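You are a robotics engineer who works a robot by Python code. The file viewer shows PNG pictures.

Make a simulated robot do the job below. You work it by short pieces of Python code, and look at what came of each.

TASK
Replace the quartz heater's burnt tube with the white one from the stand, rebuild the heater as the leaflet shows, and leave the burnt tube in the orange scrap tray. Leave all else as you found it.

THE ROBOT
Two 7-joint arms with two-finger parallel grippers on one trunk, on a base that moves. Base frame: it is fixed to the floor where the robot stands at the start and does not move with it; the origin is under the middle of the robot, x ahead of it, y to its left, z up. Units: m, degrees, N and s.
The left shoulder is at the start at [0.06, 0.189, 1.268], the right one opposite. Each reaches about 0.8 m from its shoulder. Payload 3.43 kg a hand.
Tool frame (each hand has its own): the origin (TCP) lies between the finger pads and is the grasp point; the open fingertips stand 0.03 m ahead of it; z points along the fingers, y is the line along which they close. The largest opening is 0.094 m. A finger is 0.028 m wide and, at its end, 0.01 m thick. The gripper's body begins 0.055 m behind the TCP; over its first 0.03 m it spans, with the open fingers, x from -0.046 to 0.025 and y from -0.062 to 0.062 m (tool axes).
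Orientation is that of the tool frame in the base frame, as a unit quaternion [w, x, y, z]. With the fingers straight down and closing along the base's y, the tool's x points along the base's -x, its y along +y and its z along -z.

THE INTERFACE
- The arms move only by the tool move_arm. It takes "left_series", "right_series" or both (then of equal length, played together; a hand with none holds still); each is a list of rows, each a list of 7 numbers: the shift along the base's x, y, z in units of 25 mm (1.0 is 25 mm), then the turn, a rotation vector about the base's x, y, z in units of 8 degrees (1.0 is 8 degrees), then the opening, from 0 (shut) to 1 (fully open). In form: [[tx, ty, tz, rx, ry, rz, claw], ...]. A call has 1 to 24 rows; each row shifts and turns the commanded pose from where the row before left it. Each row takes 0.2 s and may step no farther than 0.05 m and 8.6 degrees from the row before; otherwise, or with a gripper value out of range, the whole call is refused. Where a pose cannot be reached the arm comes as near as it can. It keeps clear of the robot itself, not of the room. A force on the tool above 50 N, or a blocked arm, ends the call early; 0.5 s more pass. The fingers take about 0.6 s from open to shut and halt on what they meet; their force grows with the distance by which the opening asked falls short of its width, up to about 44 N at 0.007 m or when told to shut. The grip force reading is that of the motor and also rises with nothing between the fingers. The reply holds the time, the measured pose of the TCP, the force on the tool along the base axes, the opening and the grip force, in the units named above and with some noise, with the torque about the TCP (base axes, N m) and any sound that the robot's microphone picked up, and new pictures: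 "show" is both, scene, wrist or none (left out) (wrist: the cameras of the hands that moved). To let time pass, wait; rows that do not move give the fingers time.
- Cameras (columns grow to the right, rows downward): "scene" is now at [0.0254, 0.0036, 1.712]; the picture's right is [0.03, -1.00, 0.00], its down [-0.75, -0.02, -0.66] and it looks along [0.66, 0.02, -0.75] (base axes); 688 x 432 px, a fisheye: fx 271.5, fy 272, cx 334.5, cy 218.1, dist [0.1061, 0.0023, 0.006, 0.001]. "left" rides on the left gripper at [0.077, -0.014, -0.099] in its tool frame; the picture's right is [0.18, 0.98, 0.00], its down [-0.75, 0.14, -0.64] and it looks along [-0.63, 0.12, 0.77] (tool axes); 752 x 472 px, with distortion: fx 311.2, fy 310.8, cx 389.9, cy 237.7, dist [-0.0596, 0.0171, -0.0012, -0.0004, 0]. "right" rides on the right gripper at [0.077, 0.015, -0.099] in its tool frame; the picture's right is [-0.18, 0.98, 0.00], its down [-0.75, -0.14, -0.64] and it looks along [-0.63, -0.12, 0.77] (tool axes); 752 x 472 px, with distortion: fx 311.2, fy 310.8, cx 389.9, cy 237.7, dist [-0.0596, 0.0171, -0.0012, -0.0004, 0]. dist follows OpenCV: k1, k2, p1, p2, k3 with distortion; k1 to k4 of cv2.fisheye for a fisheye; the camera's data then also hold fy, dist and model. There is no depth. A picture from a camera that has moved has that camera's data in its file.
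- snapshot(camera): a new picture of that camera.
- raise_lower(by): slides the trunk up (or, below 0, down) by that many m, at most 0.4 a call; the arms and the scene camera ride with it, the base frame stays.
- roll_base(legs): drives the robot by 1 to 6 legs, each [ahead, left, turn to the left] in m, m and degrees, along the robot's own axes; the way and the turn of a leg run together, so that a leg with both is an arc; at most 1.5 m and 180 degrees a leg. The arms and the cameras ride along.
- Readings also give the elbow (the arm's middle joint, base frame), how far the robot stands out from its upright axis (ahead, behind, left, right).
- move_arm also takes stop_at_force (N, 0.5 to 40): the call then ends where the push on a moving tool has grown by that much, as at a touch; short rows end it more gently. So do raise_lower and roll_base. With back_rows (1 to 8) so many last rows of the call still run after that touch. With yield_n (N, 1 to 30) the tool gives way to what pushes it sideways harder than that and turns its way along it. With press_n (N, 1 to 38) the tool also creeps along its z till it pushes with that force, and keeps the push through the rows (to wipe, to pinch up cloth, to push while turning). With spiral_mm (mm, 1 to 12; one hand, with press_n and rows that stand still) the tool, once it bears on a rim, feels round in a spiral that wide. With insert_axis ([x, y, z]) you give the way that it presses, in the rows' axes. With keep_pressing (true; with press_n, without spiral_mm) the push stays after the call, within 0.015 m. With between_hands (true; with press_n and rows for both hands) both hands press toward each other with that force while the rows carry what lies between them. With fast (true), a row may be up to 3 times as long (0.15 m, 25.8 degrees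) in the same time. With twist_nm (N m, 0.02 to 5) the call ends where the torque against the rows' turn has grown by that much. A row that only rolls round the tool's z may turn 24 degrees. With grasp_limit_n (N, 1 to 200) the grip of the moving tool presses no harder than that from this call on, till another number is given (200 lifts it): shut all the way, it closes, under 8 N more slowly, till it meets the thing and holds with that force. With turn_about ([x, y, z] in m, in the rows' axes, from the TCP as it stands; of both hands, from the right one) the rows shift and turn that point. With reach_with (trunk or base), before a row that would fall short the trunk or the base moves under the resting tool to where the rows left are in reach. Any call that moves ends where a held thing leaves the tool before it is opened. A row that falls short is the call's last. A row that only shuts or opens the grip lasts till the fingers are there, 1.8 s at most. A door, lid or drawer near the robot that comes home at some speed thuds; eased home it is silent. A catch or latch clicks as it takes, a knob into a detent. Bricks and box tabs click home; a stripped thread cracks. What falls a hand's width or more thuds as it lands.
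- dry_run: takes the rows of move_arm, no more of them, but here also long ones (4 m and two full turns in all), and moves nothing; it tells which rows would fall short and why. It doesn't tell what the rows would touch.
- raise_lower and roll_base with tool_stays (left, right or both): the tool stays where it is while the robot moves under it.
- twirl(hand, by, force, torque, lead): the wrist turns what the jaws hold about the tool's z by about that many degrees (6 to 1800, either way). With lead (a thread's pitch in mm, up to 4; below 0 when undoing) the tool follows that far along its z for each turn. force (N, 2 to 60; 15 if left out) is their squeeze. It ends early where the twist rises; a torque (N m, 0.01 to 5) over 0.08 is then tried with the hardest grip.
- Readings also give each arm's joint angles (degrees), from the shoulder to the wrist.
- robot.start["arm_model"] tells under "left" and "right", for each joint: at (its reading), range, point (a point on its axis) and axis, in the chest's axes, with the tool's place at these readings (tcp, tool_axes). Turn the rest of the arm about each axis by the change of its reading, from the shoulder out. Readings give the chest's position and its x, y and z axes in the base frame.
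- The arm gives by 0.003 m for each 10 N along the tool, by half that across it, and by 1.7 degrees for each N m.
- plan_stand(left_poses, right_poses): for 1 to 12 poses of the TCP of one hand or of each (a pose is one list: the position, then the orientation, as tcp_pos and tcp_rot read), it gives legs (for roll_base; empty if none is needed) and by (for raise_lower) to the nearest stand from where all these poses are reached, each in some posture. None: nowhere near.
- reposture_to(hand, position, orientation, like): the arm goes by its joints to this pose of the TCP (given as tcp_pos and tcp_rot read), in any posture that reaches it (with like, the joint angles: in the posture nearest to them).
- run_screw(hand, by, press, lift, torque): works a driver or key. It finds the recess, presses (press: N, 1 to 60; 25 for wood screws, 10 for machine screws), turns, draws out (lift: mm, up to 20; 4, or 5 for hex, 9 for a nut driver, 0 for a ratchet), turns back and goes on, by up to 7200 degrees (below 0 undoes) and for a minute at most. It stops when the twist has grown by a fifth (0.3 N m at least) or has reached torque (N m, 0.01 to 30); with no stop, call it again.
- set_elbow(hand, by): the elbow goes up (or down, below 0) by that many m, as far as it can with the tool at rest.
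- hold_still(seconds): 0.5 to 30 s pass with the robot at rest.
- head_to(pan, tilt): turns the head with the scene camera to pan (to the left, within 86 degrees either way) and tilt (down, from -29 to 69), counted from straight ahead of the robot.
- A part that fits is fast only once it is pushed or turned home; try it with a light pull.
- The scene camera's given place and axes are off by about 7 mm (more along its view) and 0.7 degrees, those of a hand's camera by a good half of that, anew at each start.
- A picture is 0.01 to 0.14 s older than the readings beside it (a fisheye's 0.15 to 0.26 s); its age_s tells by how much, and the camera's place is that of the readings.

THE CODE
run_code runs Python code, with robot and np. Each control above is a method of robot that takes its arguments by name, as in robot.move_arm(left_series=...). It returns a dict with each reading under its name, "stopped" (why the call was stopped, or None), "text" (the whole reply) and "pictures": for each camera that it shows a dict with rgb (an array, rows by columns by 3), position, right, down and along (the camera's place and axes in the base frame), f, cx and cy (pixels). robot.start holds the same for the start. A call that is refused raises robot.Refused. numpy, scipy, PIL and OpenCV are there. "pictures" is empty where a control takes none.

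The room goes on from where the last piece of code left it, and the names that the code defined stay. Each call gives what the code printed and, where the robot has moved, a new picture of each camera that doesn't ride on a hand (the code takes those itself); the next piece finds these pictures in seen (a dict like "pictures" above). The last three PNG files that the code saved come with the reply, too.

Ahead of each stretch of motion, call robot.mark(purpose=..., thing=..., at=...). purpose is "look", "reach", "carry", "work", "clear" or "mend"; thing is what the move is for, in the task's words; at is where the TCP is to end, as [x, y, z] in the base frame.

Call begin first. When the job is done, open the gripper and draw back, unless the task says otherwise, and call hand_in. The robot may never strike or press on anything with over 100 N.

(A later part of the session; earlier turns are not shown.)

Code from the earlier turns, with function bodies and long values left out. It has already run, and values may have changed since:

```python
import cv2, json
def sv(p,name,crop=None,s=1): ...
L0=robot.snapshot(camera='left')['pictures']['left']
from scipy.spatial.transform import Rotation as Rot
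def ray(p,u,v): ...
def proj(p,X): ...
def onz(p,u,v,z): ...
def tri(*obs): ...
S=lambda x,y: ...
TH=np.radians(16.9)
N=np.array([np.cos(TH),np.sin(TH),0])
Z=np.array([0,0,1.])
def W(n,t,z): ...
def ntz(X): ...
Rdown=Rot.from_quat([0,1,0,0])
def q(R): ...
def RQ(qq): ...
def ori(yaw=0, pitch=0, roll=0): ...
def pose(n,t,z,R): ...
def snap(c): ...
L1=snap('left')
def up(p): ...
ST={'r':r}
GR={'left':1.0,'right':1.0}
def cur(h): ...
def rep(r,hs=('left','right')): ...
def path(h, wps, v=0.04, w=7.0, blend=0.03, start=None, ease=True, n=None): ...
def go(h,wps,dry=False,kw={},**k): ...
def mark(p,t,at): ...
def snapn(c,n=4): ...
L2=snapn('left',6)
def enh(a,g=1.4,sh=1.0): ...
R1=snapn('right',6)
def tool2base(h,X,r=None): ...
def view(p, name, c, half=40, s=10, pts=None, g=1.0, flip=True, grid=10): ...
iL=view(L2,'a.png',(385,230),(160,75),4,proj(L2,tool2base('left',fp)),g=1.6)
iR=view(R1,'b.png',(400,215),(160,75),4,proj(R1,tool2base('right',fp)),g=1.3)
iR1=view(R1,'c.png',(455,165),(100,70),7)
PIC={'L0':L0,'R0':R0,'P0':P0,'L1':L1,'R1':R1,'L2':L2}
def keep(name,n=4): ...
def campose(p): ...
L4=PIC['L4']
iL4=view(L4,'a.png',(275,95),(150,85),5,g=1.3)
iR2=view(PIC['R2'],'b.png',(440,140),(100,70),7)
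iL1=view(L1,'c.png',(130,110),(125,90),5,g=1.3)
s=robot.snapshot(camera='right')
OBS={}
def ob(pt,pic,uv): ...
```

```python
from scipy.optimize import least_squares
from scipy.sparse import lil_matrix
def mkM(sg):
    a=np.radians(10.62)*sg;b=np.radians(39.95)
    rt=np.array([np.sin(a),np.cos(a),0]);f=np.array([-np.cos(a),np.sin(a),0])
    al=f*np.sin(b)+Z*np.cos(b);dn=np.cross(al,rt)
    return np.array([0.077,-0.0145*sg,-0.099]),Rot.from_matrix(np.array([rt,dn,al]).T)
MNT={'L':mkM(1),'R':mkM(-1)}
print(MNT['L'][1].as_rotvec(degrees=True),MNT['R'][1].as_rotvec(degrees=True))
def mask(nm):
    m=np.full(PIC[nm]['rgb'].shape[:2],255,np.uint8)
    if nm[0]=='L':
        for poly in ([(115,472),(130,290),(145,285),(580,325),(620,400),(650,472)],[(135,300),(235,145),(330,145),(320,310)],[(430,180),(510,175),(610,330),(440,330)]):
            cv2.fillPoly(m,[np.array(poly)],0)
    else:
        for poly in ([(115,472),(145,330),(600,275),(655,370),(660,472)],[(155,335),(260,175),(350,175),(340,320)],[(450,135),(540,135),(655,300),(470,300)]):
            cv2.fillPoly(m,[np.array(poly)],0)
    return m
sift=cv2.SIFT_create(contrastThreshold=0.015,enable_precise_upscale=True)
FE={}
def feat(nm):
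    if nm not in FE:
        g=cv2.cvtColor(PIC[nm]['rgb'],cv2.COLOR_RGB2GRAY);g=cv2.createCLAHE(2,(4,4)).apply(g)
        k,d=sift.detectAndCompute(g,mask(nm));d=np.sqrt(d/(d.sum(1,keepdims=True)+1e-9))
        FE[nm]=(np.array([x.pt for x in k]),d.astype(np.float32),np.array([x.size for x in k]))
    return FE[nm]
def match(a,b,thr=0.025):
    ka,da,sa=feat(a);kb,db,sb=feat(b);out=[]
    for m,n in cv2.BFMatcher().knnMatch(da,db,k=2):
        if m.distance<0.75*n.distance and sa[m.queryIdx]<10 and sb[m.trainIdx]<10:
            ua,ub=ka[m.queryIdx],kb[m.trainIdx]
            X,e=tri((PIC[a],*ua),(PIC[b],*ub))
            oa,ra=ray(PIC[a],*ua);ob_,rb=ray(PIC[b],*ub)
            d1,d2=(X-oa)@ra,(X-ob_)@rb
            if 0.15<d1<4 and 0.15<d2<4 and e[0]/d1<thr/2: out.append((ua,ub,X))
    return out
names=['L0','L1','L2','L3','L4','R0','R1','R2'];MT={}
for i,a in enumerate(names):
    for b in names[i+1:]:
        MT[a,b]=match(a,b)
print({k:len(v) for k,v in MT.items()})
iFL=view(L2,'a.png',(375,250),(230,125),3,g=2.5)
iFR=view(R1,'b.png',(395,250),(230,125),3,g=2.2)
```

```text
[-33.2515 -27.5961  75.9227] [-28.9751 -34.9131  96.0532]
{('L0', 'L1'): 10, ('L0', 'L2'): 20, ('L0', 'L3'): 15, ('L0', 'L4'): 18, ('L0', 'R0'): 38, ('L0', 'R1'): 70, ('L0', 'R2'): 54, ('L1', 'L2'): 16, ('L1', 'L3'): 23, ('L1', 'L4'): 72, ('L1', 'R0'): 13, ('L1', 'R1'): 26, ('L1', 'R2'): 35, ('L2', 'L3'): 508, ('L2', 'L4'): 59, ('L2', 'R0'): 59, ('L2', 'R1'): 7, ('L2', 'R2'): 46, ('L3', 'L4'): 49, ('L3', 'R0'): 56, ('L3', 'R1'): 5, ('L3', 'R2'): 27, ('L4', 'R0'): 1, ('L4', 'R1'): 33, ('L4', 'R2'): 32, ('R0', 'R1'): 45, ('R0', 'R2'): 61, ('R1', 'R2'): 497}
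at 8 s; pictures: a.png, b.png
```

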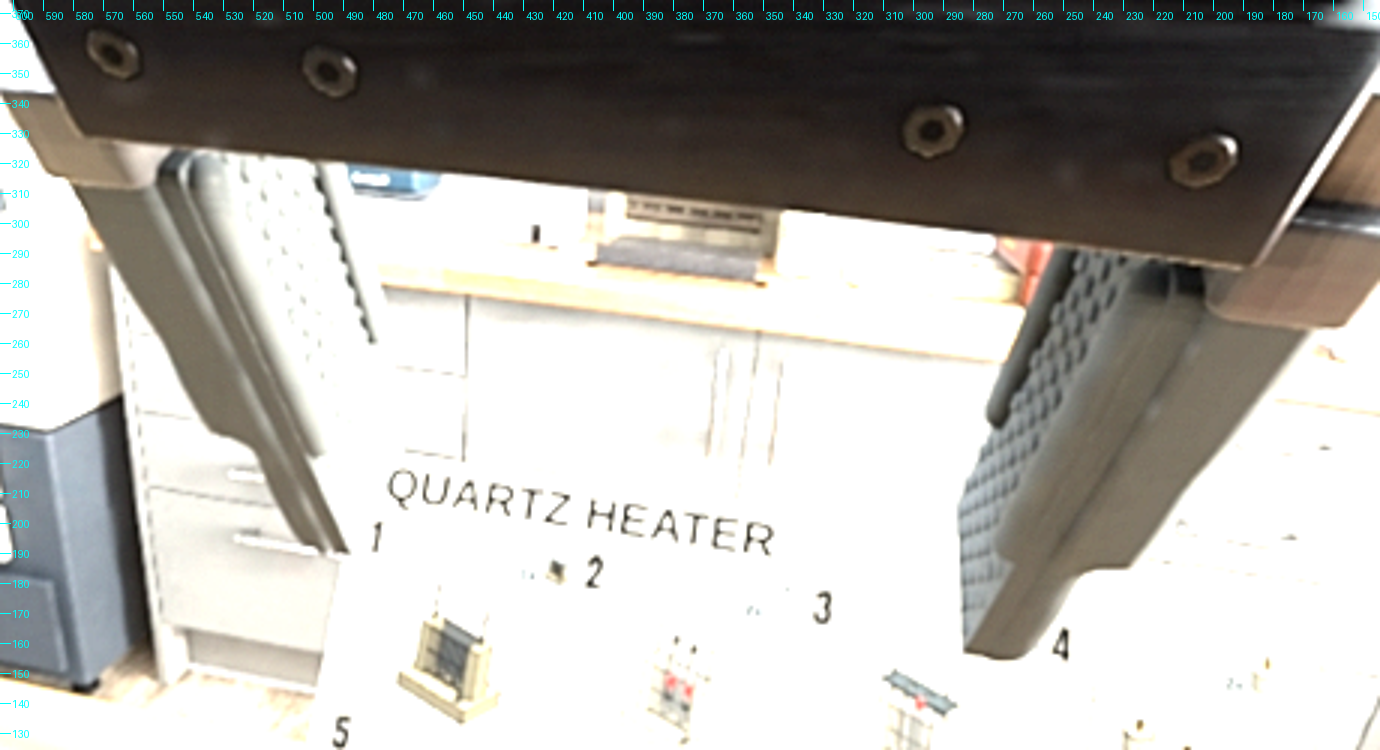

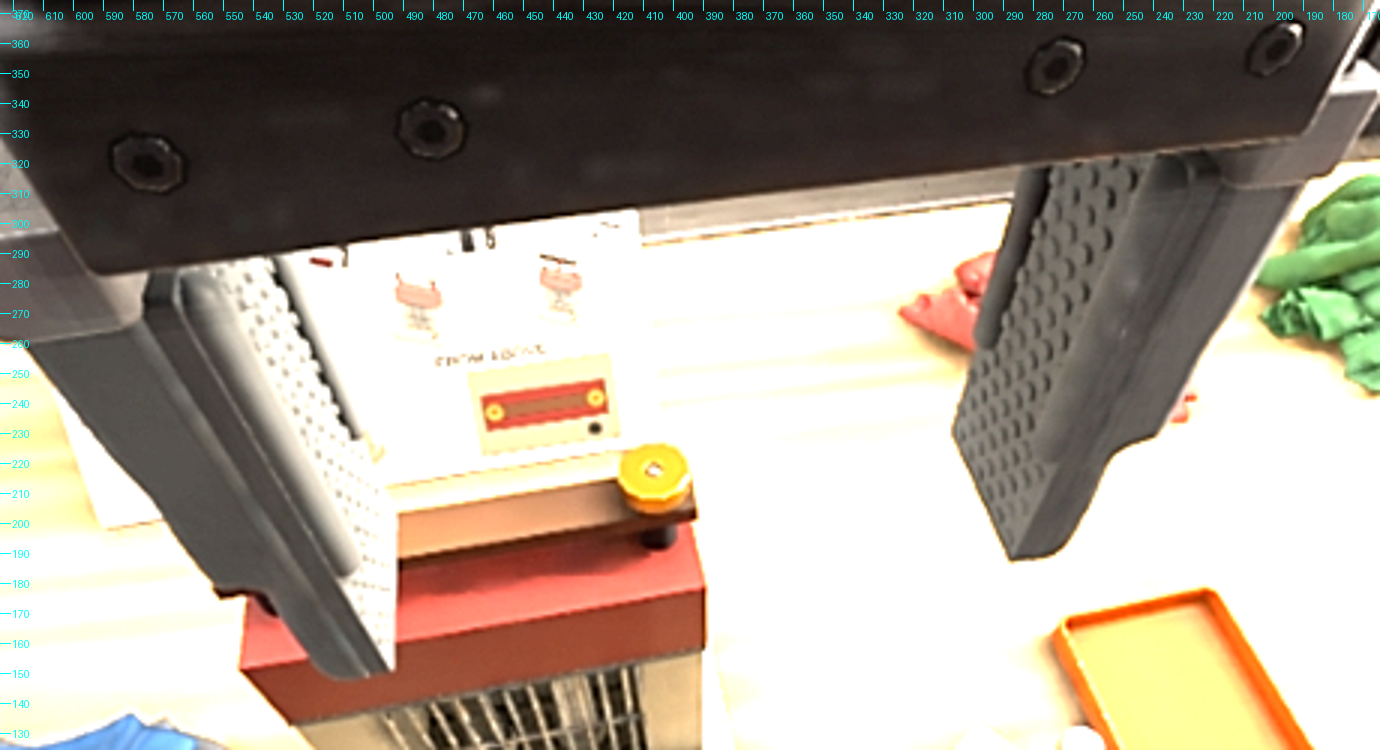

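```python
GOB=[('L','tip',(1,1),0.0939,iL(229,461)),('L','tip',(-1,1),0.0939,iL(309,298)),('L','tip',(1,-1),0.0939,iL(1044,588)),('L','tip',(-1,-1),0.0939,iL(1035,400)),
('R','tip',(1,1),0.0941,iR(266,555)),('R','tip',(-1,1),0.0941,iR(269,348)),('R','tip',(1,-1),0.0941,iR(1087,409)),('R','tip',(-1,-1),0.0941,iR(1008,238)),
('L','b2',1,0,iFL(114,55)),('L','b1',1,0,iFL(330,72)),('L','b1',-1,0,iFL(933,130)),('L','b2',-1,0,iFL(1203,160)),
('R','b2',1,0,iFR(147,164)),('R','b1',1,0,iFR(431,130)),('R','b1',-1,0,iFR(1056,67)),('R','b2',-1,0,iFR(1276,49))]
def nrm(p,uv):
    K=np.array([[p['f'],0,p['cx']],[0,p['fy'],p['cy']],[0,0,1.]])
    x=cv2.undistortPointsIter(np.array(uv,float).reshape(-1,1,2),K,np.array(p['dist'],float),None,None,(3,50,1e-9)).reshape(-1,2)
    return np.c_[x,np.ones(len(x))]
def BA(names,verbose=True):
    idx={n:i for i,n in enumerate(names)}
    G={n:campose(PIC[n]) for n in names}
    mt=[(a,b,nrm(PIC[a],[m[0] for m in v]),nrm(PIC[b],[m[1] for m in v])) for (a,b),v in MT.items() if len(v)>=8 and a in idx and b in idx]
    ob_={k:{p:nrm(PIC[p],uv)[0] for p,uv in o.items() if p in idx} for k,o in OBS.items()};ob_={k:o for k,o in ob_.items() if len(o)>1}
    go_=[(c,k,s,w,nrm(L0,uv)[0]) for c,k,s,w,uv in GOB]
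    g0=np.array([0.012,0.03,0,0.025,-0.06,0.022,0.043]);gs=np.array([.003,.001,.0005,.02,.02,.02,.02])
    def unpack(x):
        D={'L':(x[0:3]*1e-3,Rot.from_rotvec(x[3:6],degrees=True)),'R':(x[6:9]*1e-3,Rot.from_rotvec(x[9:12],degrees=True))}
        g=g0+x[12:19]*1e-3;b=x[19:22];C={}
        for n in names:
            e=x[22+6*idx[n]:28+6*idx[n]];c,Rc=G[n]
            c2=c+Rc.apply(D[n[0]][0])+e[:3]*1e-3;R2=Rot.from_rotvec(e[3:],degrees=True)*Rc*D[n[0]][1]
            if n in('L0','R0'):
                Rb=Rot.from_euler('z',b[2],degrees=True);c2=Rb.apply(c2)+np.r_[b[:2],0]*1e-3;R2=Rb*R2
            C[n]=(c2,R2.as_matrix())
        return D,g,C
    def res(x,parts=False):
        D,g,C=unpack(x);r1=[];r2=[];r3=[];XS={}
        for a,b,xa,xb in mt:
            da=xa@C[a][1].T;db=xb@C[b][1].T;t=C[b][0]-C[a][0]
            la=np.cross(t,db)@C[a][1];lb=np.cross(t,da)@C[b][1]
            e=(np.cross(t,db)*da).sum(1)/np.sqrt((la[:,:2]**2).sum(1)+(lb[:,:2]**2).sum(1))
            e=e*311/0.35;r1.append(np.sign(e)*np.sqrt(2*np.log1p(e*e/2))*min(1,(100/len(e))**.5))
        for k,o in ob_.items():
            A=np.zeros((3,3));bb=np.zeros(3)
            for p,xx in o.items():
                d=C[p][1]@xx;d/=np.linalg.norm(d);M=np.eye(3)-np.outer(d,d);A+=M;bb+=M@C[p][0]
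            X=np.linalg.solve(A,bb);XS[k]=X
            for p,xx in o.items():
                c=(X-C[p][0])@C[p][1];r2.append((c[:2]/c[2]-xx[:2])*311/(0.25 if k.startswith(('rod','pin')) else 0.5))
        for c,k,s,w,xx in go_:
            X=np.array([s[0]*g[0],s[1]*(w/2+g[2]),g[1]]) if k=='tip' else np.array([g[3],s*g[5 if k=='b1' else 6],g[4]])
            m,Rm=MNT[c];cc=(Rm*D[c][1]).inv().apply(X-m-Rm.apply(D[c][0]));r3.append((cc[:2]/cc[2]-xx[:2])*311/0.5)
        pr=np.r_[x[0:3]/2.5,x[3:6]/.35,x[6:9]/2.5,x[9:12]/.35,x[12:19]*1e-3/gs,x[19:22]/[3,3,.2],(x[22:].reshape(-1,6)/[.6,.6,.6,.08,.08,.08]).ravel()]
        if parts: return np.concatenate(r1),np.array(r2),np.array(r3),XS
        return np.r_[np.concatenate(r1),np.ravel(r2),np.ravel(r3),pr]
    s=least_squares(res,np.zeros(22+6*len(names)),max_nfev=30)
    x=s.x;D,g,C=unpack(x);r1,r2,r3,XS=res(x,True);sd=np.sqrt(np.diag(np.linalg.inv(s.jac.T@s.jac)))
    if verbose:
        print('L',x[:6].round(2),'sd',sd[:6].round(2));print('R',x[6:12].round(2),'sd',sd[6:12].round(2));print('g',g,'base',x[19:22])
        print('rms',r1.std(),r2.std(),r3.std())
        for n in names: print(n,x[22+6*idx[n]:28+6*idx[n]].round(2))
        for k,X in XS.items(): print(k,ntz(X))
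    return D,C,XS
D,CC,XS=BA(names)
```

```text
L [ 2.84 -1.89 -2.28  0.25 -0.08  0.39] sd [0.14 0.55 0.89 0.09 0.05 0.05]
R [-0.29 -1.43  0.47  0.03 -0.29  0.19] sd [0.16 0.56 0.88 0.09 0.06 0.05]
g [ 0.0131  0.0293  0.0005  0.0232 -0.0635  0.0217  0.0395] base [-0.0715  0.6879 -0.0187]
rms 0.7979151317775026 0.4204345491374822 1.0163131275642072
L0 [-0.12 -0.19  0.64 -0.17  0.09 -0.02]
L1 [-1.09 -0.14 -0.15 -0.06  0.02  0.04]
L2 [-0.04  0.46 -0.29  0.    0.05 -0.09]
L3 [-0.25 -0.92  0.22  0.01 -0.07  0.05]
L4 [ 1.24  0.11 -0.35  0.09  0.02  0.01]
R0 [ 0.12  0.22 -0.79  0.07  0.07  0.  ]
R1 [ 0.41  0.38 -0.18 -0.01 -0.07 -0.06]
R2 [-0.27  0.07  0.9   0.02 -0.06 -0.01]
rodL [0.6929 0.0514 1.0549]
rodR [ 0.6949 -0.1053  1.0542]
hoodTFL [0.6642 0.0668 1.0075]
hoodTFR [ 0.666  -0.1205  1.0085]
hoodBFL [0.6639 0.066  0.951 ]
hoodBFR [ 0.6658 -0.1202  0.9497]
bodyFL [0.665  0.0655 0.8138]
bodyFR [ 0.6662 -0.1191  0.8167]
knob [ 0.6445 -0.0977  0.8202]
at 8 s; pictures: none, as the robot has not moved
```

```python
def cor(nm):
    p=dict(PIC[nm])
    if nm in CC: c,M=CC[nm]
    else:
        c,Rc=campose(p);c=c+Rc.apply(D[nm[0]][0]);M=(Rc*D[nm[0]][1]).as_matrix()
    p['position']=c;p['right'],p['down'],p['along']=M.T;return p
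def tcp_of(nm):
    p=cor(nm);c,Rc=campose(p);m,Rm=MNT[nm[0]];d,Rd=D[nm[0]]
    Rt=Rc*(Rm*Rd).inv();return c-Rt.apply(m+Rm.apply(d)),Rt
def ypr(R): e=(Rot.from_euler('z',-TH)*R*Rdown.inv()).as_euler('ZYX',degrees=True);return np.round([e[0],-e[1],e[2]],2)
def T3(*o): X,e=tri(*[(cor(n),*uv) for n,uv in o]);return ntz(X),e
def OZ(n,uv,z): return ntz(onz(cor(n),*uv,z))
def ON(n,uv,nn):
    o,d=ray(cor(n),*uv);return ntz(o+d*(nn-o@N)/(d@N))
print('tcp L4',ntz(tcp_of('L4')[0]),ypr(tcp_of('L4')[1]))
print('handle TFL',T3(('L1',iL1(660,294)),('L4',iL4(67,266))))
print('handle TFR',T3(('R1',iR1(1138,203)),('L4',iL4(1427,480)),('R2',iR2(1032,249))))
print('handle BFR',T3(('R1',iR1(1139,233)),('L4',iL4(1385,497)),('R2',iR2(1033,272))))
print('handle BFL',T3(('L1',iL1(662,305)),('L4',iL4(69,283)),('R2',iR2(82,443))))
print('handle TBL',OZ('L1',iL1(644,173),1.043),'BBL',OZ('L1',iL1(620,200),1.035))
for uv in ((88,165),(291,180),(189,76),(185,268)): print('nutL rim',OZ('L4',iL4(*uv),1.055))
print('nut bottom front',ON('L4',iL4(183,293),0.679))
print('hood back', OZ('L1',iL1(520,164),1.008),OZ('L4',iL4(700,196),1.008))
print('handle back', OZ('L4',iL4(700,218),1.043),'front',OZ('L4',iL4(700,368),1.043))
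```

```text
tcp L4 [0.686  0.0492 1.1623] [ 0.17  0.09 -0.14]
handle TFL (array([0.6834, 0.0673, 1.0325]), [0.001, 0.001])
handle TFR (array([ 0.6848, -0.1207,  1.0397]), [0.0004, 0.0001, 0.0006])
handle BFR (array([ 0.6848, -0.1209,  1.0301]), [0.0003, 0.0001, 0.0004])
handle BFL (array([0.682 , 0.0666, 1.0313]), [0.0011, 0.0004, 0.0008])
handle TBL [0.7009 0.0707 1.043 ] BBL [0.6994 0.0705 1.035 ]
nutL rim [0.6911 0.0649 1.055 ]
nutL rim [0.6941 0.0367 1.055 ]
nutL rim [0.7071 0.0534 1.055 ]
nutL rim [0.6793 0.049  1.055 ]
nut bottom front [0.679  0.0492 1.046 ]
hood back [0.7213 0.067  1.008 ] [ 0.7235 -0.0322  1.008 ]
handle back [ 0.7039 -0.0225  1.043 ] front [ 0.6822 -0.0221  1.043 ]
at 8 s; pictures: none, as the robot has not moved
```

```python
mark('reach','left nut',(0.693,0.0514,1.074))
go('left',[((0.6925,0.052,1.097),ori(0,0),0.045)],v=0.025)
keep('L5',5);p=cor('L5');print('tcp',ntz(tcp_of('L5')[0]),ypr(tcp_of('L5')[1]))
c=proj(p,XS['rodL'])[0];iL5=view(p,'a.png',c,(70,55),8,[c],g=1.3)
c=proj(p,XS['rodR'])[0];iL5b=view(p,'b.png',c,(70,55),8,[c],g=1.3)
```

```text
left ntz [0.6954 0.0514 1.0953] yaw/pitch/roll [ 0.1 -0.   0. ] F [-0.9 -0.2 -0.5] Tq [-0.01  0.04  0.01] w 0.0449 g 0.0 J [-17.8, 45.6, 11.7, 92.1, 0.1, 30.6, 18.0]
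t 10.3 stopped None chest z 1.3468 ["left joints allow a turn about the tool's z of: [190.0, -150.0]"]
tcp [0.6949 0.0526 1.0937] [ 0.18 -0.06 -0.04]
at 10 s; pictures: scene, a.png, b.png
```

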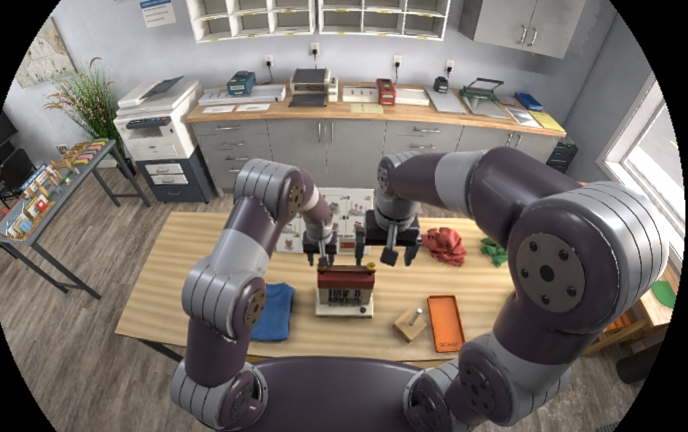

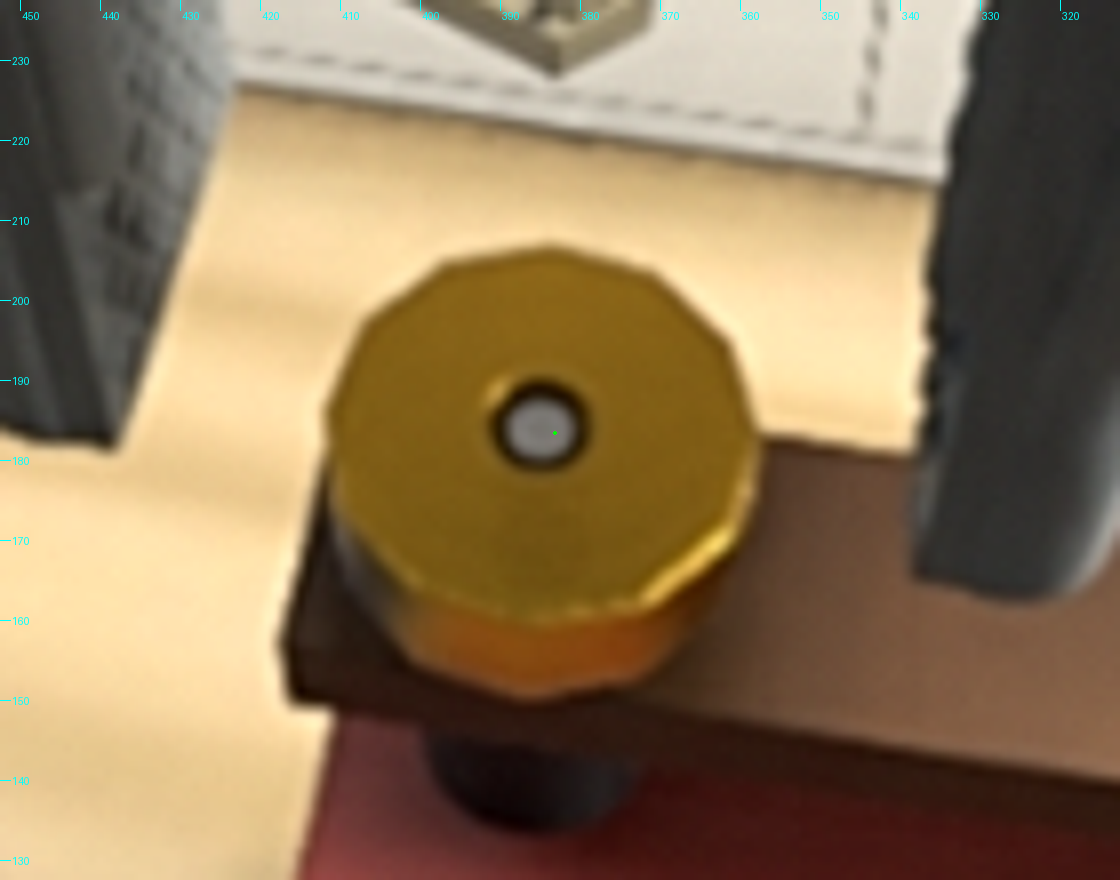

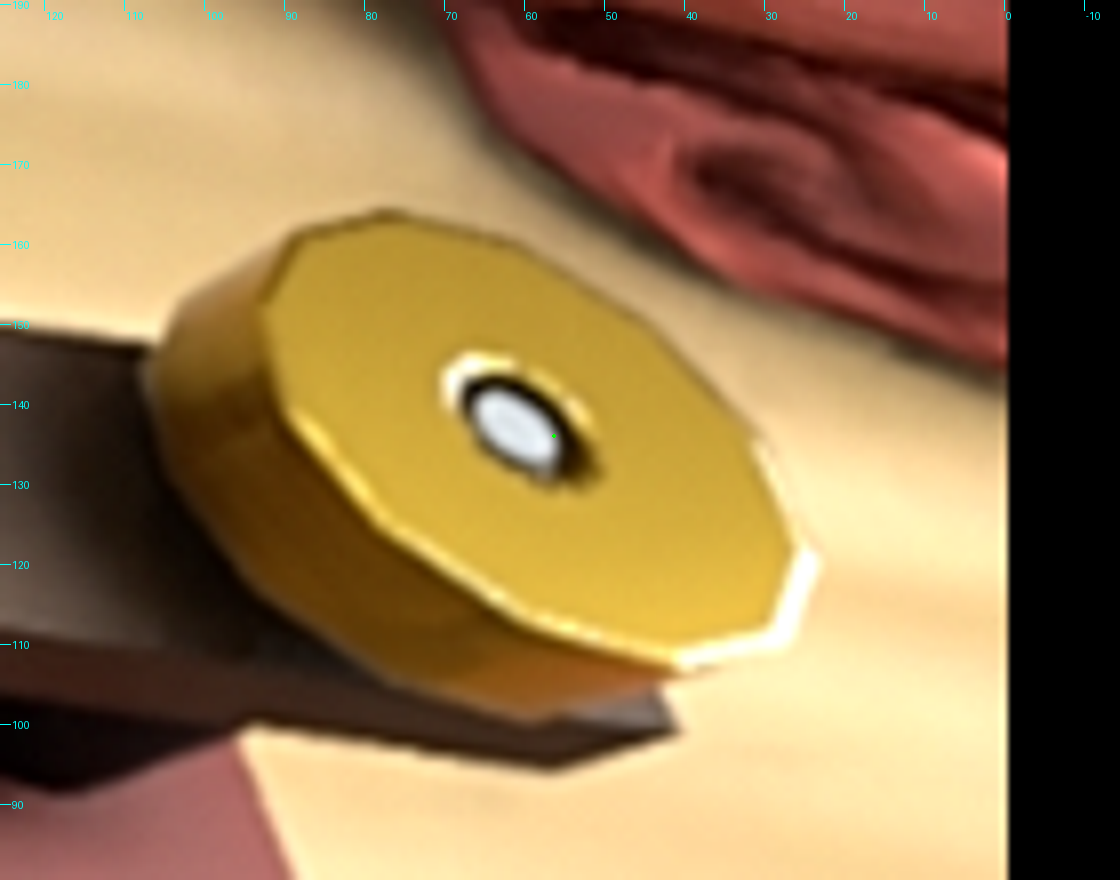

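```python
ob('rodL','L5',iL5(541,430));ob('rodR','L5',iL5b(514,427))
ob('handBFL','L5',iL5(291,702));ob('handBFL','L1',iL1(662,305));ob('handBFL','L4',iL4(69,283));ob('handBFL','R2',iR2(82,443))
ob('handTFL','L5',iL5(281,643));ob('handTFL','L4',iL4(67,263))
ob('handTFR','L5',iL5b(684,732));ob('handTFR','R1',iR1(1138,203));ob('handTFR','L4',iL4(1427,480));ob('handTFR','R2',iR2(1032,249))
ob('handBFR','L5',iL5b(550,773));ob('handBFR','R1',iR1(1139,233));ob('handBFR','L4',iL4(1385,497));ob('handBFR','R2',iR2(1033,272))
def mask(nm):
    m=np.full(PIC[nm]['rgb'].shape[:2],255,np.uint8)
    op=PIC[nm].get('r',{}).get({'L':'left','R':'right'}[nm[0]]+'_gripper_width',0.094)
    if nm[0]=='L':
        polys=[[(115,472),(130,290),(145,285),(580,325),(620,400),(650,472)]]+([[(135,300),(235,145),(330,145),(320,310)],[(430,180),(510,175),(610,330),(440,330)]] if op>0.09 else [[(200,300),(270,150),(480,170),(560,330)]])
    else:
        polys=[[(115,472),(145,330),(600,275),(655,370),(660,472)]]+([[(155,335),(260,175),(350,175),(340,320)],[(450,135),(540,135),(655,300),(470,300)]] if op>0.09 else [[(220,330),(300,170),(510,145),(580,300)]])
    for poly in polys: cv2.fillPoly(m,[np.array(poly)],0)
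    return m
def addpic(nm):
    for a in names: MT[a,nm]=match(a,nm)
    names.append(nm)
addpic('L5');D,CC,XS=BA(names)
t5=tcp_of('L5')[0];print('tcp',ntz(t5),'rod',OZ('L5',iL5(541,430),ntz(XS['rodL'])[2]))
for uv in ((326,412),(763,440),(552,245),(543,628)): print('rim',OZ('L5',iL5(*uv),1.0545))
print('nut bottom front',ON('L5',iL5(530,700),0.679))
```

```text
L [ 2.79 -1.88 -2.37  0.25 -0.06  0.39] sd [0.14 0.53 0.85 0.08 0.05 0.05]
R [-0.29 -1.42  0.39  0.04 -0.29  0.19] sd [0.16 0.53 0.84 0.09 0.06 0.05]
g [ 0.0132  0.0293  0.0005  0.0231 -0.0635  0.0217  0.0396] base [-0.1428  0.6909 -0.0133]
rms 0.8507551216876306 0.5588219676718158 1.0089248763885024
L0 [-0.12 -0.13  0.63 -0.18  0.09 -0.01]
L1 [-0.96  0.17 -0.25 -0.05  0.03  0.04]
L2 [-0.08  0.55 -0.32  0.01  0.05 -0.07]
L3 [-0.25 -0.79  0.2   0.02 -0.07  0.06]
L4 [ 1.33  0.36 -0.58  0.09  0.02  0.01]
R0 [ 0.11  0.16 -0.82  0.07  0.07 -0.  ]
R1 [ 0.45  0.43 -0.28 -0.01 -0.07 -0.06]
R2 [-0.32  0.13  0.82  0.03 -0.07 -0.  ]
L5 [-0.16 -0.87  0.61 -0.   -0.02 -0.01]
rodL [0.693  0.0517 1.0545]
rodR [ 0.6952 -0.1052  1.0538]
hoodTFL [0.6643 0.067  1.0072]
hoodTFR [ 0.6662 -0.1204  1.0081]
hoodBFL [0.664  0.0663 0.9506]
hoodBFR [ 0.6659 -0.1201  0.9493]
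bodyFL [0.6651 0.0658 0.8133]
bodyFR [ 0.6663 -0.1189  0.8161]
knob [ 0.6446 -0.0975  0.8196]
handBFL [0.6821 0.0669 1.031 ]
handTFL [0.6819 0.0669 1.041 ]
handTFR [ 0.6847 -0.1205  1.0396]
handBFR [ 0.6848 -0.1207  1.0299]
tcp [0.6945 0.0517 1.0943] rod [0.6931 0.0516 1.0545]
rim [0.6919 0.0654 1.0545]
rim [0.6949 0.0376 1.0545]
rim [0.7072 0.0533 1.0545]
rim [0.6797 0.0492 1.0545]
nut bottom front [0.679  0.0498 1.0454]
at 10 s; pictures: none, as the robot has not moved
```

```python
def rel(h,steps,kw={},v=0.02,w=7.0,ease=True,n=None,tail=0,dry=False):
    # steps: list of (delta ntz cumulative from now, dR or None (base-frame rotation), opening)
    p0,R0_=cur(h);wps=[]
    for s in steps:
        wps.append((ntz(p0)+np.array(s[0]),(s[1]*R0_) if len(s)>1 and s[1] is not None else None,s[2] if len(s)>2 else None,*s[3:]))
    rows=path(h,wps,v=v,w=w,ease=ease,n=n)
    rows+= [[0,0,0,0,0,0,rows[-1][6]]]*tail
    if dry: print(len(rows),robot.dry_run(**{h+'_series':rows[:24]})['text']);return
    r=robot.move_arm(**{h+'_series':rows},**kw);ST['r']=r;GR[h]=rows[-1][6];rep(r,(h,));return r
rel('left',[((-0.0012,-0.0003,-0.008),None,0.040),((-0.0012,-0.0003,-0.0203),None,0.037)],v=0.008)
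keep('L6',3);print('tcp',ntz(tcp_of('L6')[0]))
p=cor('L6');c=proj(p,XS['rodL'])[0];iL6=view(p,'a.png',c,(70,55),8,[c,proj(p,tcp_of('L6')[0]+[0,0,-0.0195])[0]],g=1.3)
```

```text
left ntz [0.694  0.05   1.0744] yaw/pitch/roll [ 0.1  0.3 -0.1] F [ 0.4 -0.2 -0.6] Tq [ 0.01 -0.   -0.03] w 0.0369 g 0.0 J [-18.1, 47.8, 12.8, 91.2, -0.3, 27.9, 18.6]
t 11.7 stopped None chest z 1.3468 ["left joints allow a turn about the tool's z of: [190.0, -150.0]"]
tcp [0.6931 0.0492 1.0753]
at 12 s; pictures: scene, a.png
```

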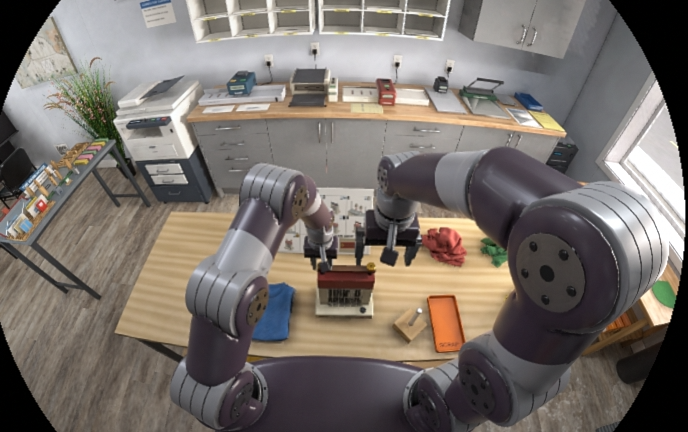

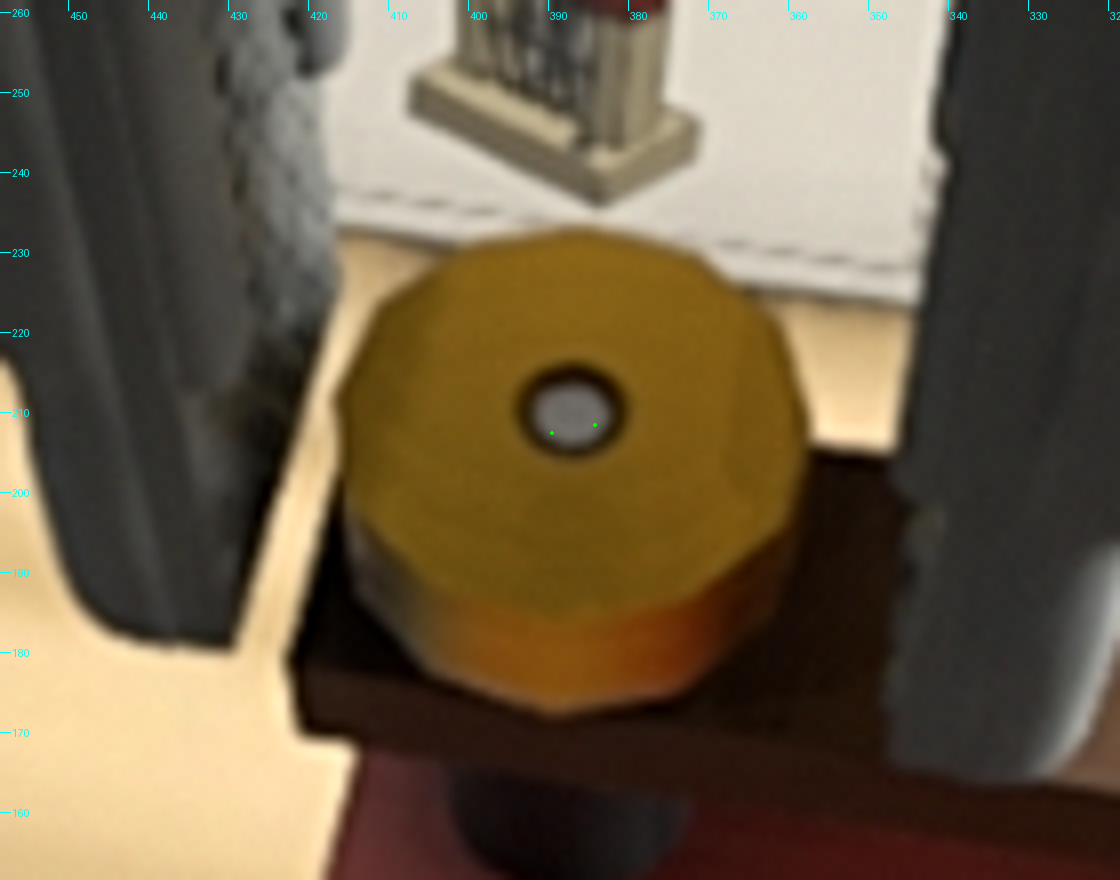

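```python
ob('rodL','L6',iL6(572,413));ob('handBFL','L6',iL6(301,737));ob('handTFL','L6',iL6(288,658));addpic('L6')
PIC['L0']['r']=robot.start;PIC['R0']['r']=robot.start
PIC['L1']['r']={'left_tcp_pos':[0.5009,0.4657,1.2005],'left_tcp_rot':[-0.001,-0.146,0.989,-0.001],'left_gripper_width':0.0939}
D,CC,XS=BA(names)
for nm in names:
    p=PIC[nm];h={'L':'left','R':'right'}[nm[0]];p.setdefault('given',campose(p))
    t,Rt=tcp_of(nm);print(nm,'fit-read mm',(ntz(t-p['r'][h+'_tcp_pos'])*1e3).round(1),ntz((Rt*RQ(p['r'][h+'_tcp_rot']).inv()).as_rotvec(degrees=True)).round(2))
def fromtcp(nm):
    p=PIC[nm];h={'L':'left','R':'right'}[nm[0]];p.setdefault('given',campose(p));Rt=RQ(p['r'][h+'_tcp_rot']);m,Rm=MNT[nm[0]]
    p['position']=np.array(p['r'][h+'_tcp_pos'])+Rt.apply(m);p['right'],p['down'],p['along']=(Rt*Rm).as_matrix().T
for nm in names: fromtcp(nm)
D2,CC2,XS2=BA(names)
```

```text
L [ 2.78 -2.02 -2.07  0.22 -0.06  0.37] sd [0.13 0.51 0.83 0.08 0.05 0.05]
R [-0.3  -1.57  0.67 -0.01 -0.28  0.19] sd [0.16 0.51 0.82 0.08 0.06 0.05]
g [ 0.0131  0.0293  0.0004  0.0231 -0.0633  0.0217  0.0395] base [-0.0024  0.6252 -0.0208]
rms 0.8731317463049012 0.5668006407806832 1.0127582924583172
L0 [-0.1  -0.15  0.68 -0.17  0.09 -0.02]
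L1 [-0.79  0.01 -0.23 -0.05  0.03  0.03]
L2 [ 0.    0.39 -0.23  0.02  0.04 -0.08]
L3 [-0.2  -0.94  0.27  0.02 -0.08  0.05]
L4 [ 1.43  0.26 -0.32  0.08  0.01 -0.01]
R0 [ 0.1   0.18 -0.86  0.08  0.07  0.01]
R1 [ 0.53  0.39 -0.14 -0.01 -0.08 -0.06]
R2 [-0.36  0.12  0.88  0.02 -0.07 -0.01]
L5 [-0.1  -0.96  0.97 -0.02 -0.03 -0.03]
L6 [-0.5   0.72 -1.01  0.    0.04  0.07]
rodL [0.6934 0.0515 1.0545]
rodR [ 0.6954 -0.1053  1.0539]
hoodTFL [0.6647 0.0669 1.0071]
hoodTFR [ 0.6664 -0.1205  1.0083]
hoodBFL [0.6644 0.0661 0.9505]
hoodBFR [ 0.6662 -0.1202  0.9495]
bodyFL [0.6657 0.0655 0.8132]
bodyFR [ 0.6667 -0.1191  0.8164]
knob [ 0.6452 -0.0977  0.8194]
handBFL [0.6824 0.0668 1.0309]
handTFL [0.6821 0.0667 1.041 ]
handTFR [ 0.6849 -0.1207  1.0398]
handBFR [ 0.685  -0.1208  1.0301]
L0 fit-read mm [ 0.7  1.8 -0.1] [-0.06  0.01 -0.04]
L1 fit-read mm [ 1.2  0.5 -0.6] [-0.02  0.04 -0.03]
L2 fit-read mm [-1.3 -0.3  0.4] [-0.04 -0.04  0.13]
L3 fit-read mm [-0.3 -0.4 -0.2] [-0.05  0.01  0.09]
L4 fit-read mm [ 0.9 -1.2 -1.1] [-0.16 -0.1   0.02]
R0 fit-read mm [ 0.5 -1.6  1.2] [-0.03 -0.02 -0.1 ]
R1 fit-read mm [-0.5 -1.2  0.6] [ 0.1  -0.08  0.05]
R2 fit-read mm [-1.2 -2.3  2.3] [ 0.09 -0.05  0.06]
L5 fit-read mm [-0.8  0.2 -0.6] [-0.07  0.03  0.03]
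L6 fit-read mm [-1.2  0.2 -0.2] [0.05 0.09 0.03]
L [ 2.81 -1.93 -2.07  0.07 -0.02  0.32] sd [0.13 0.51 0.83 0.08 0.05 0.05]
R [-0.62 -1.5   0.58 -0.16 -0.16  0.18] sd [0.16 0.52 0.82 0.08 0.06 0.05]
g [ 0.0131  0.0285  0.0002  0.0237 -0.064   0.0214  0.039 ] base [ 1.7283  1.6487 -0.078 ]
rms 0.8732189519297825 0.5680291653967426 1.0143743282431448
L0 [-0.31  0.27  0.33  0.01  0.07  0.03]
L1 [ 1.23  0.32 -0.45  0.    0.02 -0.04]
L2 [-0.74 -0.28  0.45  0.03 -0.04  0.09]
L3 [-0.19 -0.2  -0.22  0.01 -0.01  0.05]
L4 [ 1.19 -0.21 -1.05 -0.1  -0.12 -0.02]
R0 [ 0.38 -0.2  -0.39 -0.04 -0.01 -0.09]
R1 [ 0.17  0.26 -0.21  0.06 -0.04  0.01]
R2 [-0.42 -0.93  1.08  0.03 -0.02  0.01]
L5 [-0.55  0.62  0.03 -0.06  0.02 -0.01]
L6 [-0.75  0.36  0.43  0.03  0.1  -0.01]
rodL [0.6939 0.0522 1.0557]
rodR [ 0.6957 -0.1037  1.0557]
hoodTFL [0.6654 0.0676 1.0087]
hoodTFR [ 0.6671 -0.1188  1.0102]
hoodBFL [0.6652 0.0669 0.9523]
hoodBFR [ 0.667  -0.1185  0.9517]
bodyFL [0.6669 0.0664 0.8155]
bodyFR [ 0.6679 -0.1174  0.8192]
knob [ 0.6466 -0.0961  0.8216]
handBFL [0.683  0.0674 1.0323]
handTFL [0.6829 0.0674 1.0421]
handTFR [ 0.6854 -0.1189  1.0415]
handBFR [ 0.6855 -0.1191  1.0319]
at 12 s; pictures: none, as the robot has not moved
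```

```python
def avgpose(nm):
    p=PIC[nm];fromtcp(nm);c1,R1_=campose(p);c0,R0_=p['given']
    p['position']=(c0+c1)/2;p['right'],p['down'],p['along']=Rot.concatenate([R0_,R1_]).mean().as_matrix().T
for nm in names: avgpose(nm)
D,CC,XS=BA(names,False)
for k,X in XS.items(): print(k,ntz(X))
def keep(name,n=4):
    c={'L':'left','R':'right','P':'scene'}[name[0]]
    p=snapn(c,n);PIC[name]=p;p['r']=ST['r'];CC.pop(name,None);FE.pop(name,None)
    if name[0]!='P': avgpose(name)
    return p
def intool(nm,uv,zt):
    # point on the pixel's ray at tool-frame depth zt, in the tool frame
    m,Rm=MNT[nm[0]];d,Rd=D[nm[0]];o=m+Rm.apply(d);v=(Rm*Rd).apply(nrm(PIC[nm],uv)[0]);return o+v*(zt-o[2])/v[2]
print('tcp',ntz(tcp_of('L6')[0]),'rod in tool',intool('L6',iL6(572,413),0.0195))
mark('work','left nut',(0.6935,0.0515,1.074))
rel('left',[((0.0003,0.0013,0),None,0.030)],n=1,tail=0)
r=robot.move_arm(left_series=[[0,0,0,0,0,0,0.0]]+[[0]*7]*2,grasp_limit_n=15);ST['r']=r;GR['left']=0;rep(r,['left'])
keep('L7',3);iL7=view(cor('L7'),'a.png',(387,208),(70,55),8,g=1.3)
```

```text
rodL [0.6937 0.0519 1.0551]
rodR [ 0.6956 -0.1045  1.0548]
hoodTFL [0.665  0.0672 1.0079]
hoodTFR [ 0.6668 -0.1197  1.0092]
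hoodBFL [0.6648 0.0665 0.9514]
hoodBFR [ 0.6666 -0.1194  0.9506]
bodyFL [0.6663 0.066  0.8144]
bodyFR [ 0.6673 -0.1182  0.8178]
knob [ 0.6459 -0.0969  0.8205]
handBFL [0.6827 0.0671 1.0316]
handTFL [0.6825 0.067  1.0416]
handTFR [ 0.6851 -0.1198  1.0407]
handBFR [ 0.6853 -0.12    1.031 ]
tcp [0.693  0.0504 1.0745] rod in tool [-0.0008  0.0015  0.0195]
left ntz [0.6943 0.0521 1.0744] yaw/pitch/roll [ 0.1  0.2 -0. ] F [ 0.4 -0.2  0.4] Tq [0.   0.01 0.02] w 0.03 g 0.0 J [-17.9, 47.9, 12.7, 91.0, -0.3, 28.1, 18.4]
t 12.5 stopped None chest z 1.3468 ["left joints allow a turn about the tool's z of: [190.0, -150.0]"]
left ntz [0.6943 0.0522 1.0745] yaw/pitch/roll [0.1 0.  0.2] F [-0.4  0.5  0. ] Tq [ 0.02  0.   -0.01] w 0.027 g 13.0 J [-17.9, 48.0, 12.6, 90.9, -0.3, 28.3, 18.4]
t 13.5 stopped None chest z 1.3468 ["left joints allow a turn about the tool's z of: [190.0, -150.0]"]
at 14 s; pictures: scene, a.png
```

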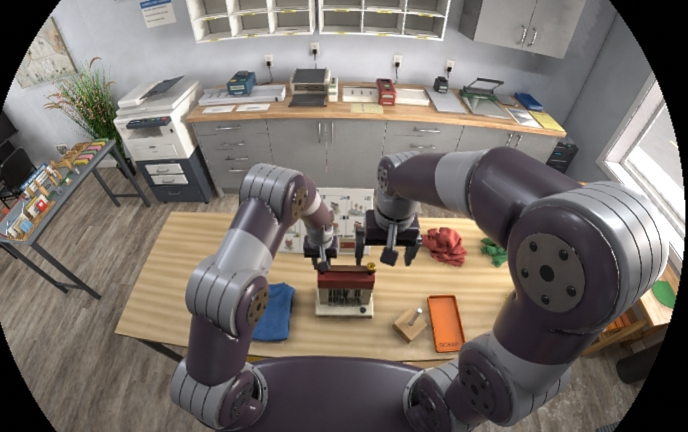

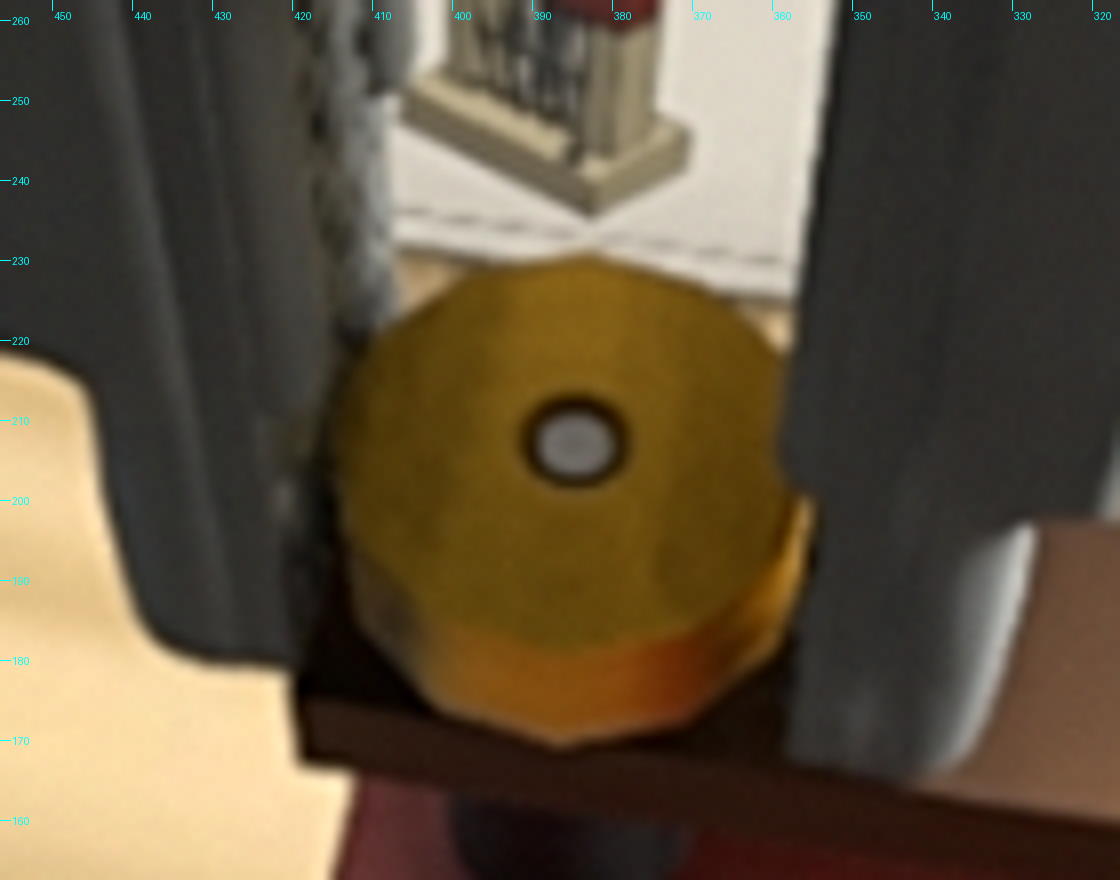

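```python
print(intool('L7',iL7(575,443),0.0195))
r=robot.twirl(hand='left',by=-360,force=20,lead=-1.5);ST['r']=r;rep(r,['left'])
keep('L8',3);iL8=view(cor('L8'),'a.png',(387,208),(70,55),8,g=1.3);sv(up(PIC['L8']),'b.png',s=1.5)
```

```text
[0.0005 0.0002 0.0195]
left ntz [0.6915 0.0516 1.0748] yaw/pitch/roll [-0.1  0.4  0.2] F [ 0.1 -0.8  0.2] Tq [-0.03 -0.04  0.01] w 0.0421 g 0.3 J [-18.1, 43.4, 21.1, 86.2, -0.6, 28.9, 18.7]
t 46.6 stopped None chest z 1.3468 ['fingers rolled: -360.0', 'strokes: 4']
at 47 s; pictures: scene, a.png, b.png
```

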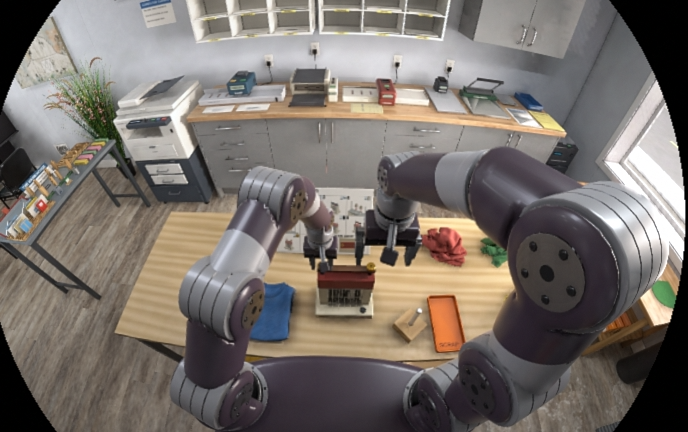

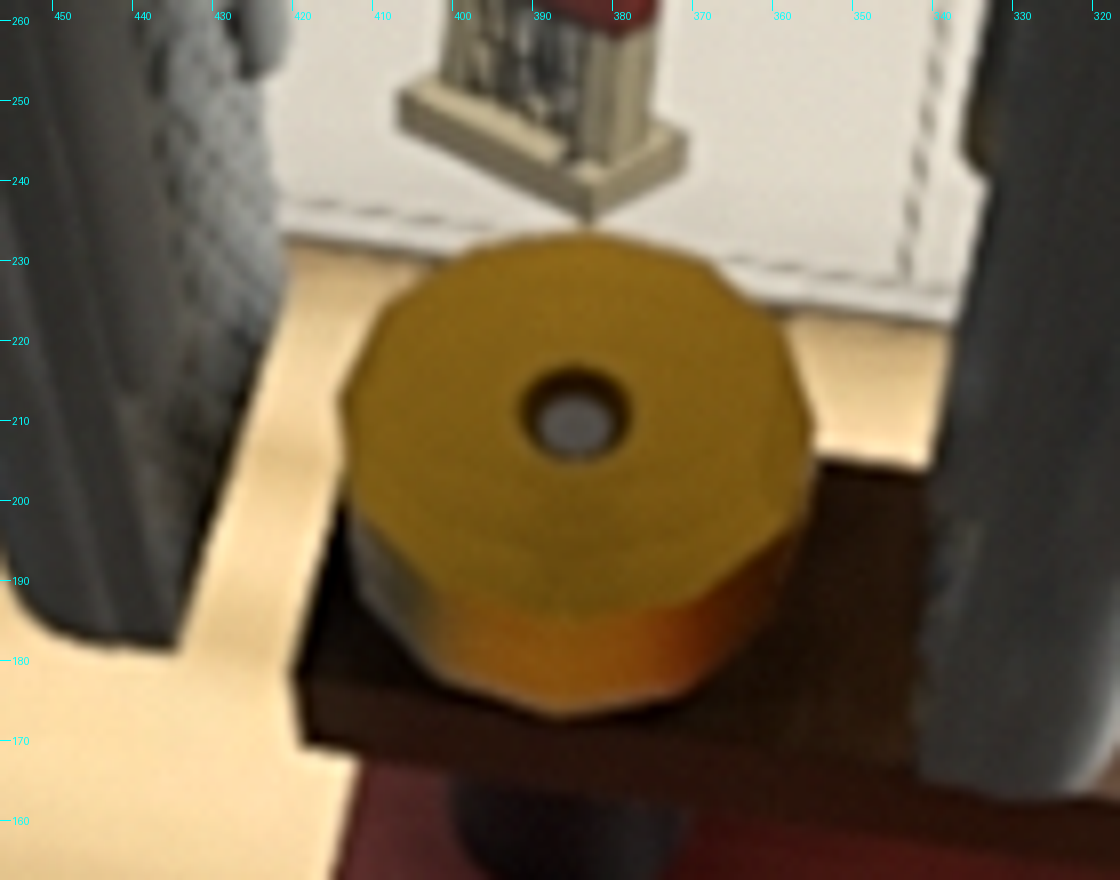

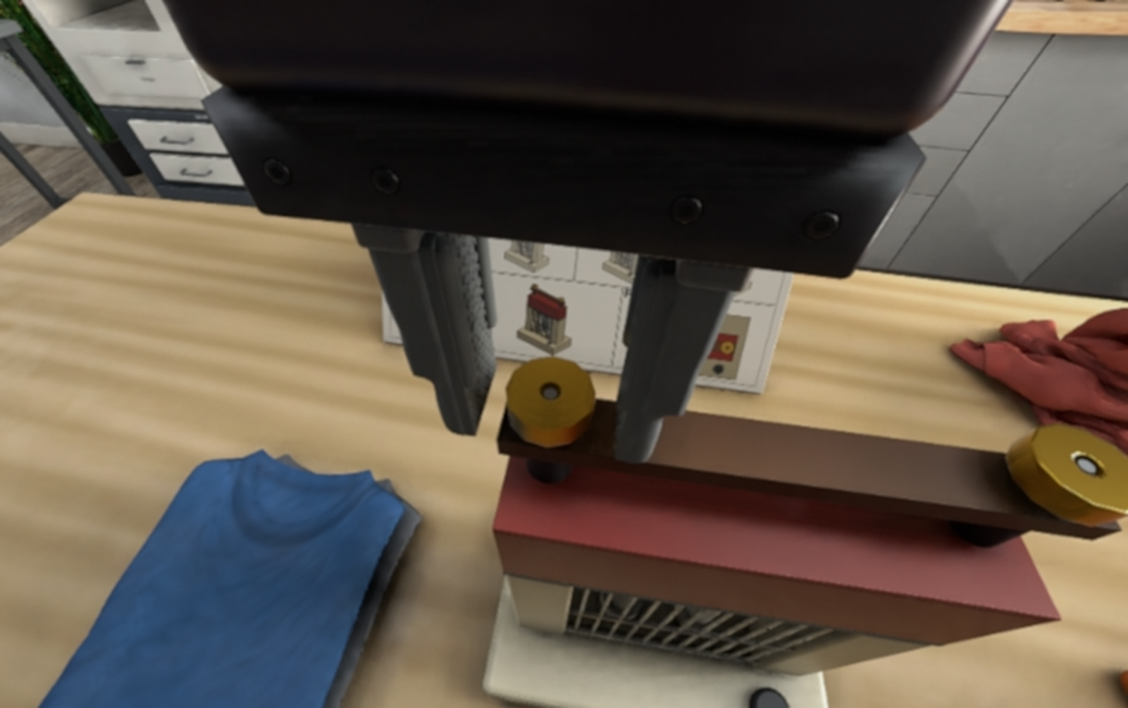

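```python
import time
print('rod in tool',intool('L8',iL8(575,425),0.0197),'nut',intool('L8',iL8(575,413),0.0184),ntz(tcp_of('L8')[0]))
t0=time.time()
r=robot.twirl(hand='left',by=-1080,force=20,lead=-1.4);ST['r']=r;rep(r,['left']);print(time.time()-t0)
keep('L9',3);iL9=view(cor('L9'),'a.png',(387,208),(70,55),8,g=1.3);sv(up(PIC['L9']),'b.png',s=1.5)
```

```text
rod in tool [-0.0008  0.0004  0.0197] nut [-0.0008  0.0004  0.0184] [0.6914 0.052  1.0754]
left ntz [0.6896 0.0516 1.0784] yaw/pitch/roll [130.1  -0.2  -0.3] F [ 0.6 -0.2 -0.4] Tq [-0.01  0.01 -0.02] w 0.0424 g 0.0 J [-18.0, 38.5, 30.0, 80.0, -0.3, 31.1, 148.6]
t 118.4 stopped None chest z 1.3468 ['fingers rolled: -1030.0', 'strokes: 7']
116.42012071609497
at 118 s; pictures: scene, a.png, b.png
```

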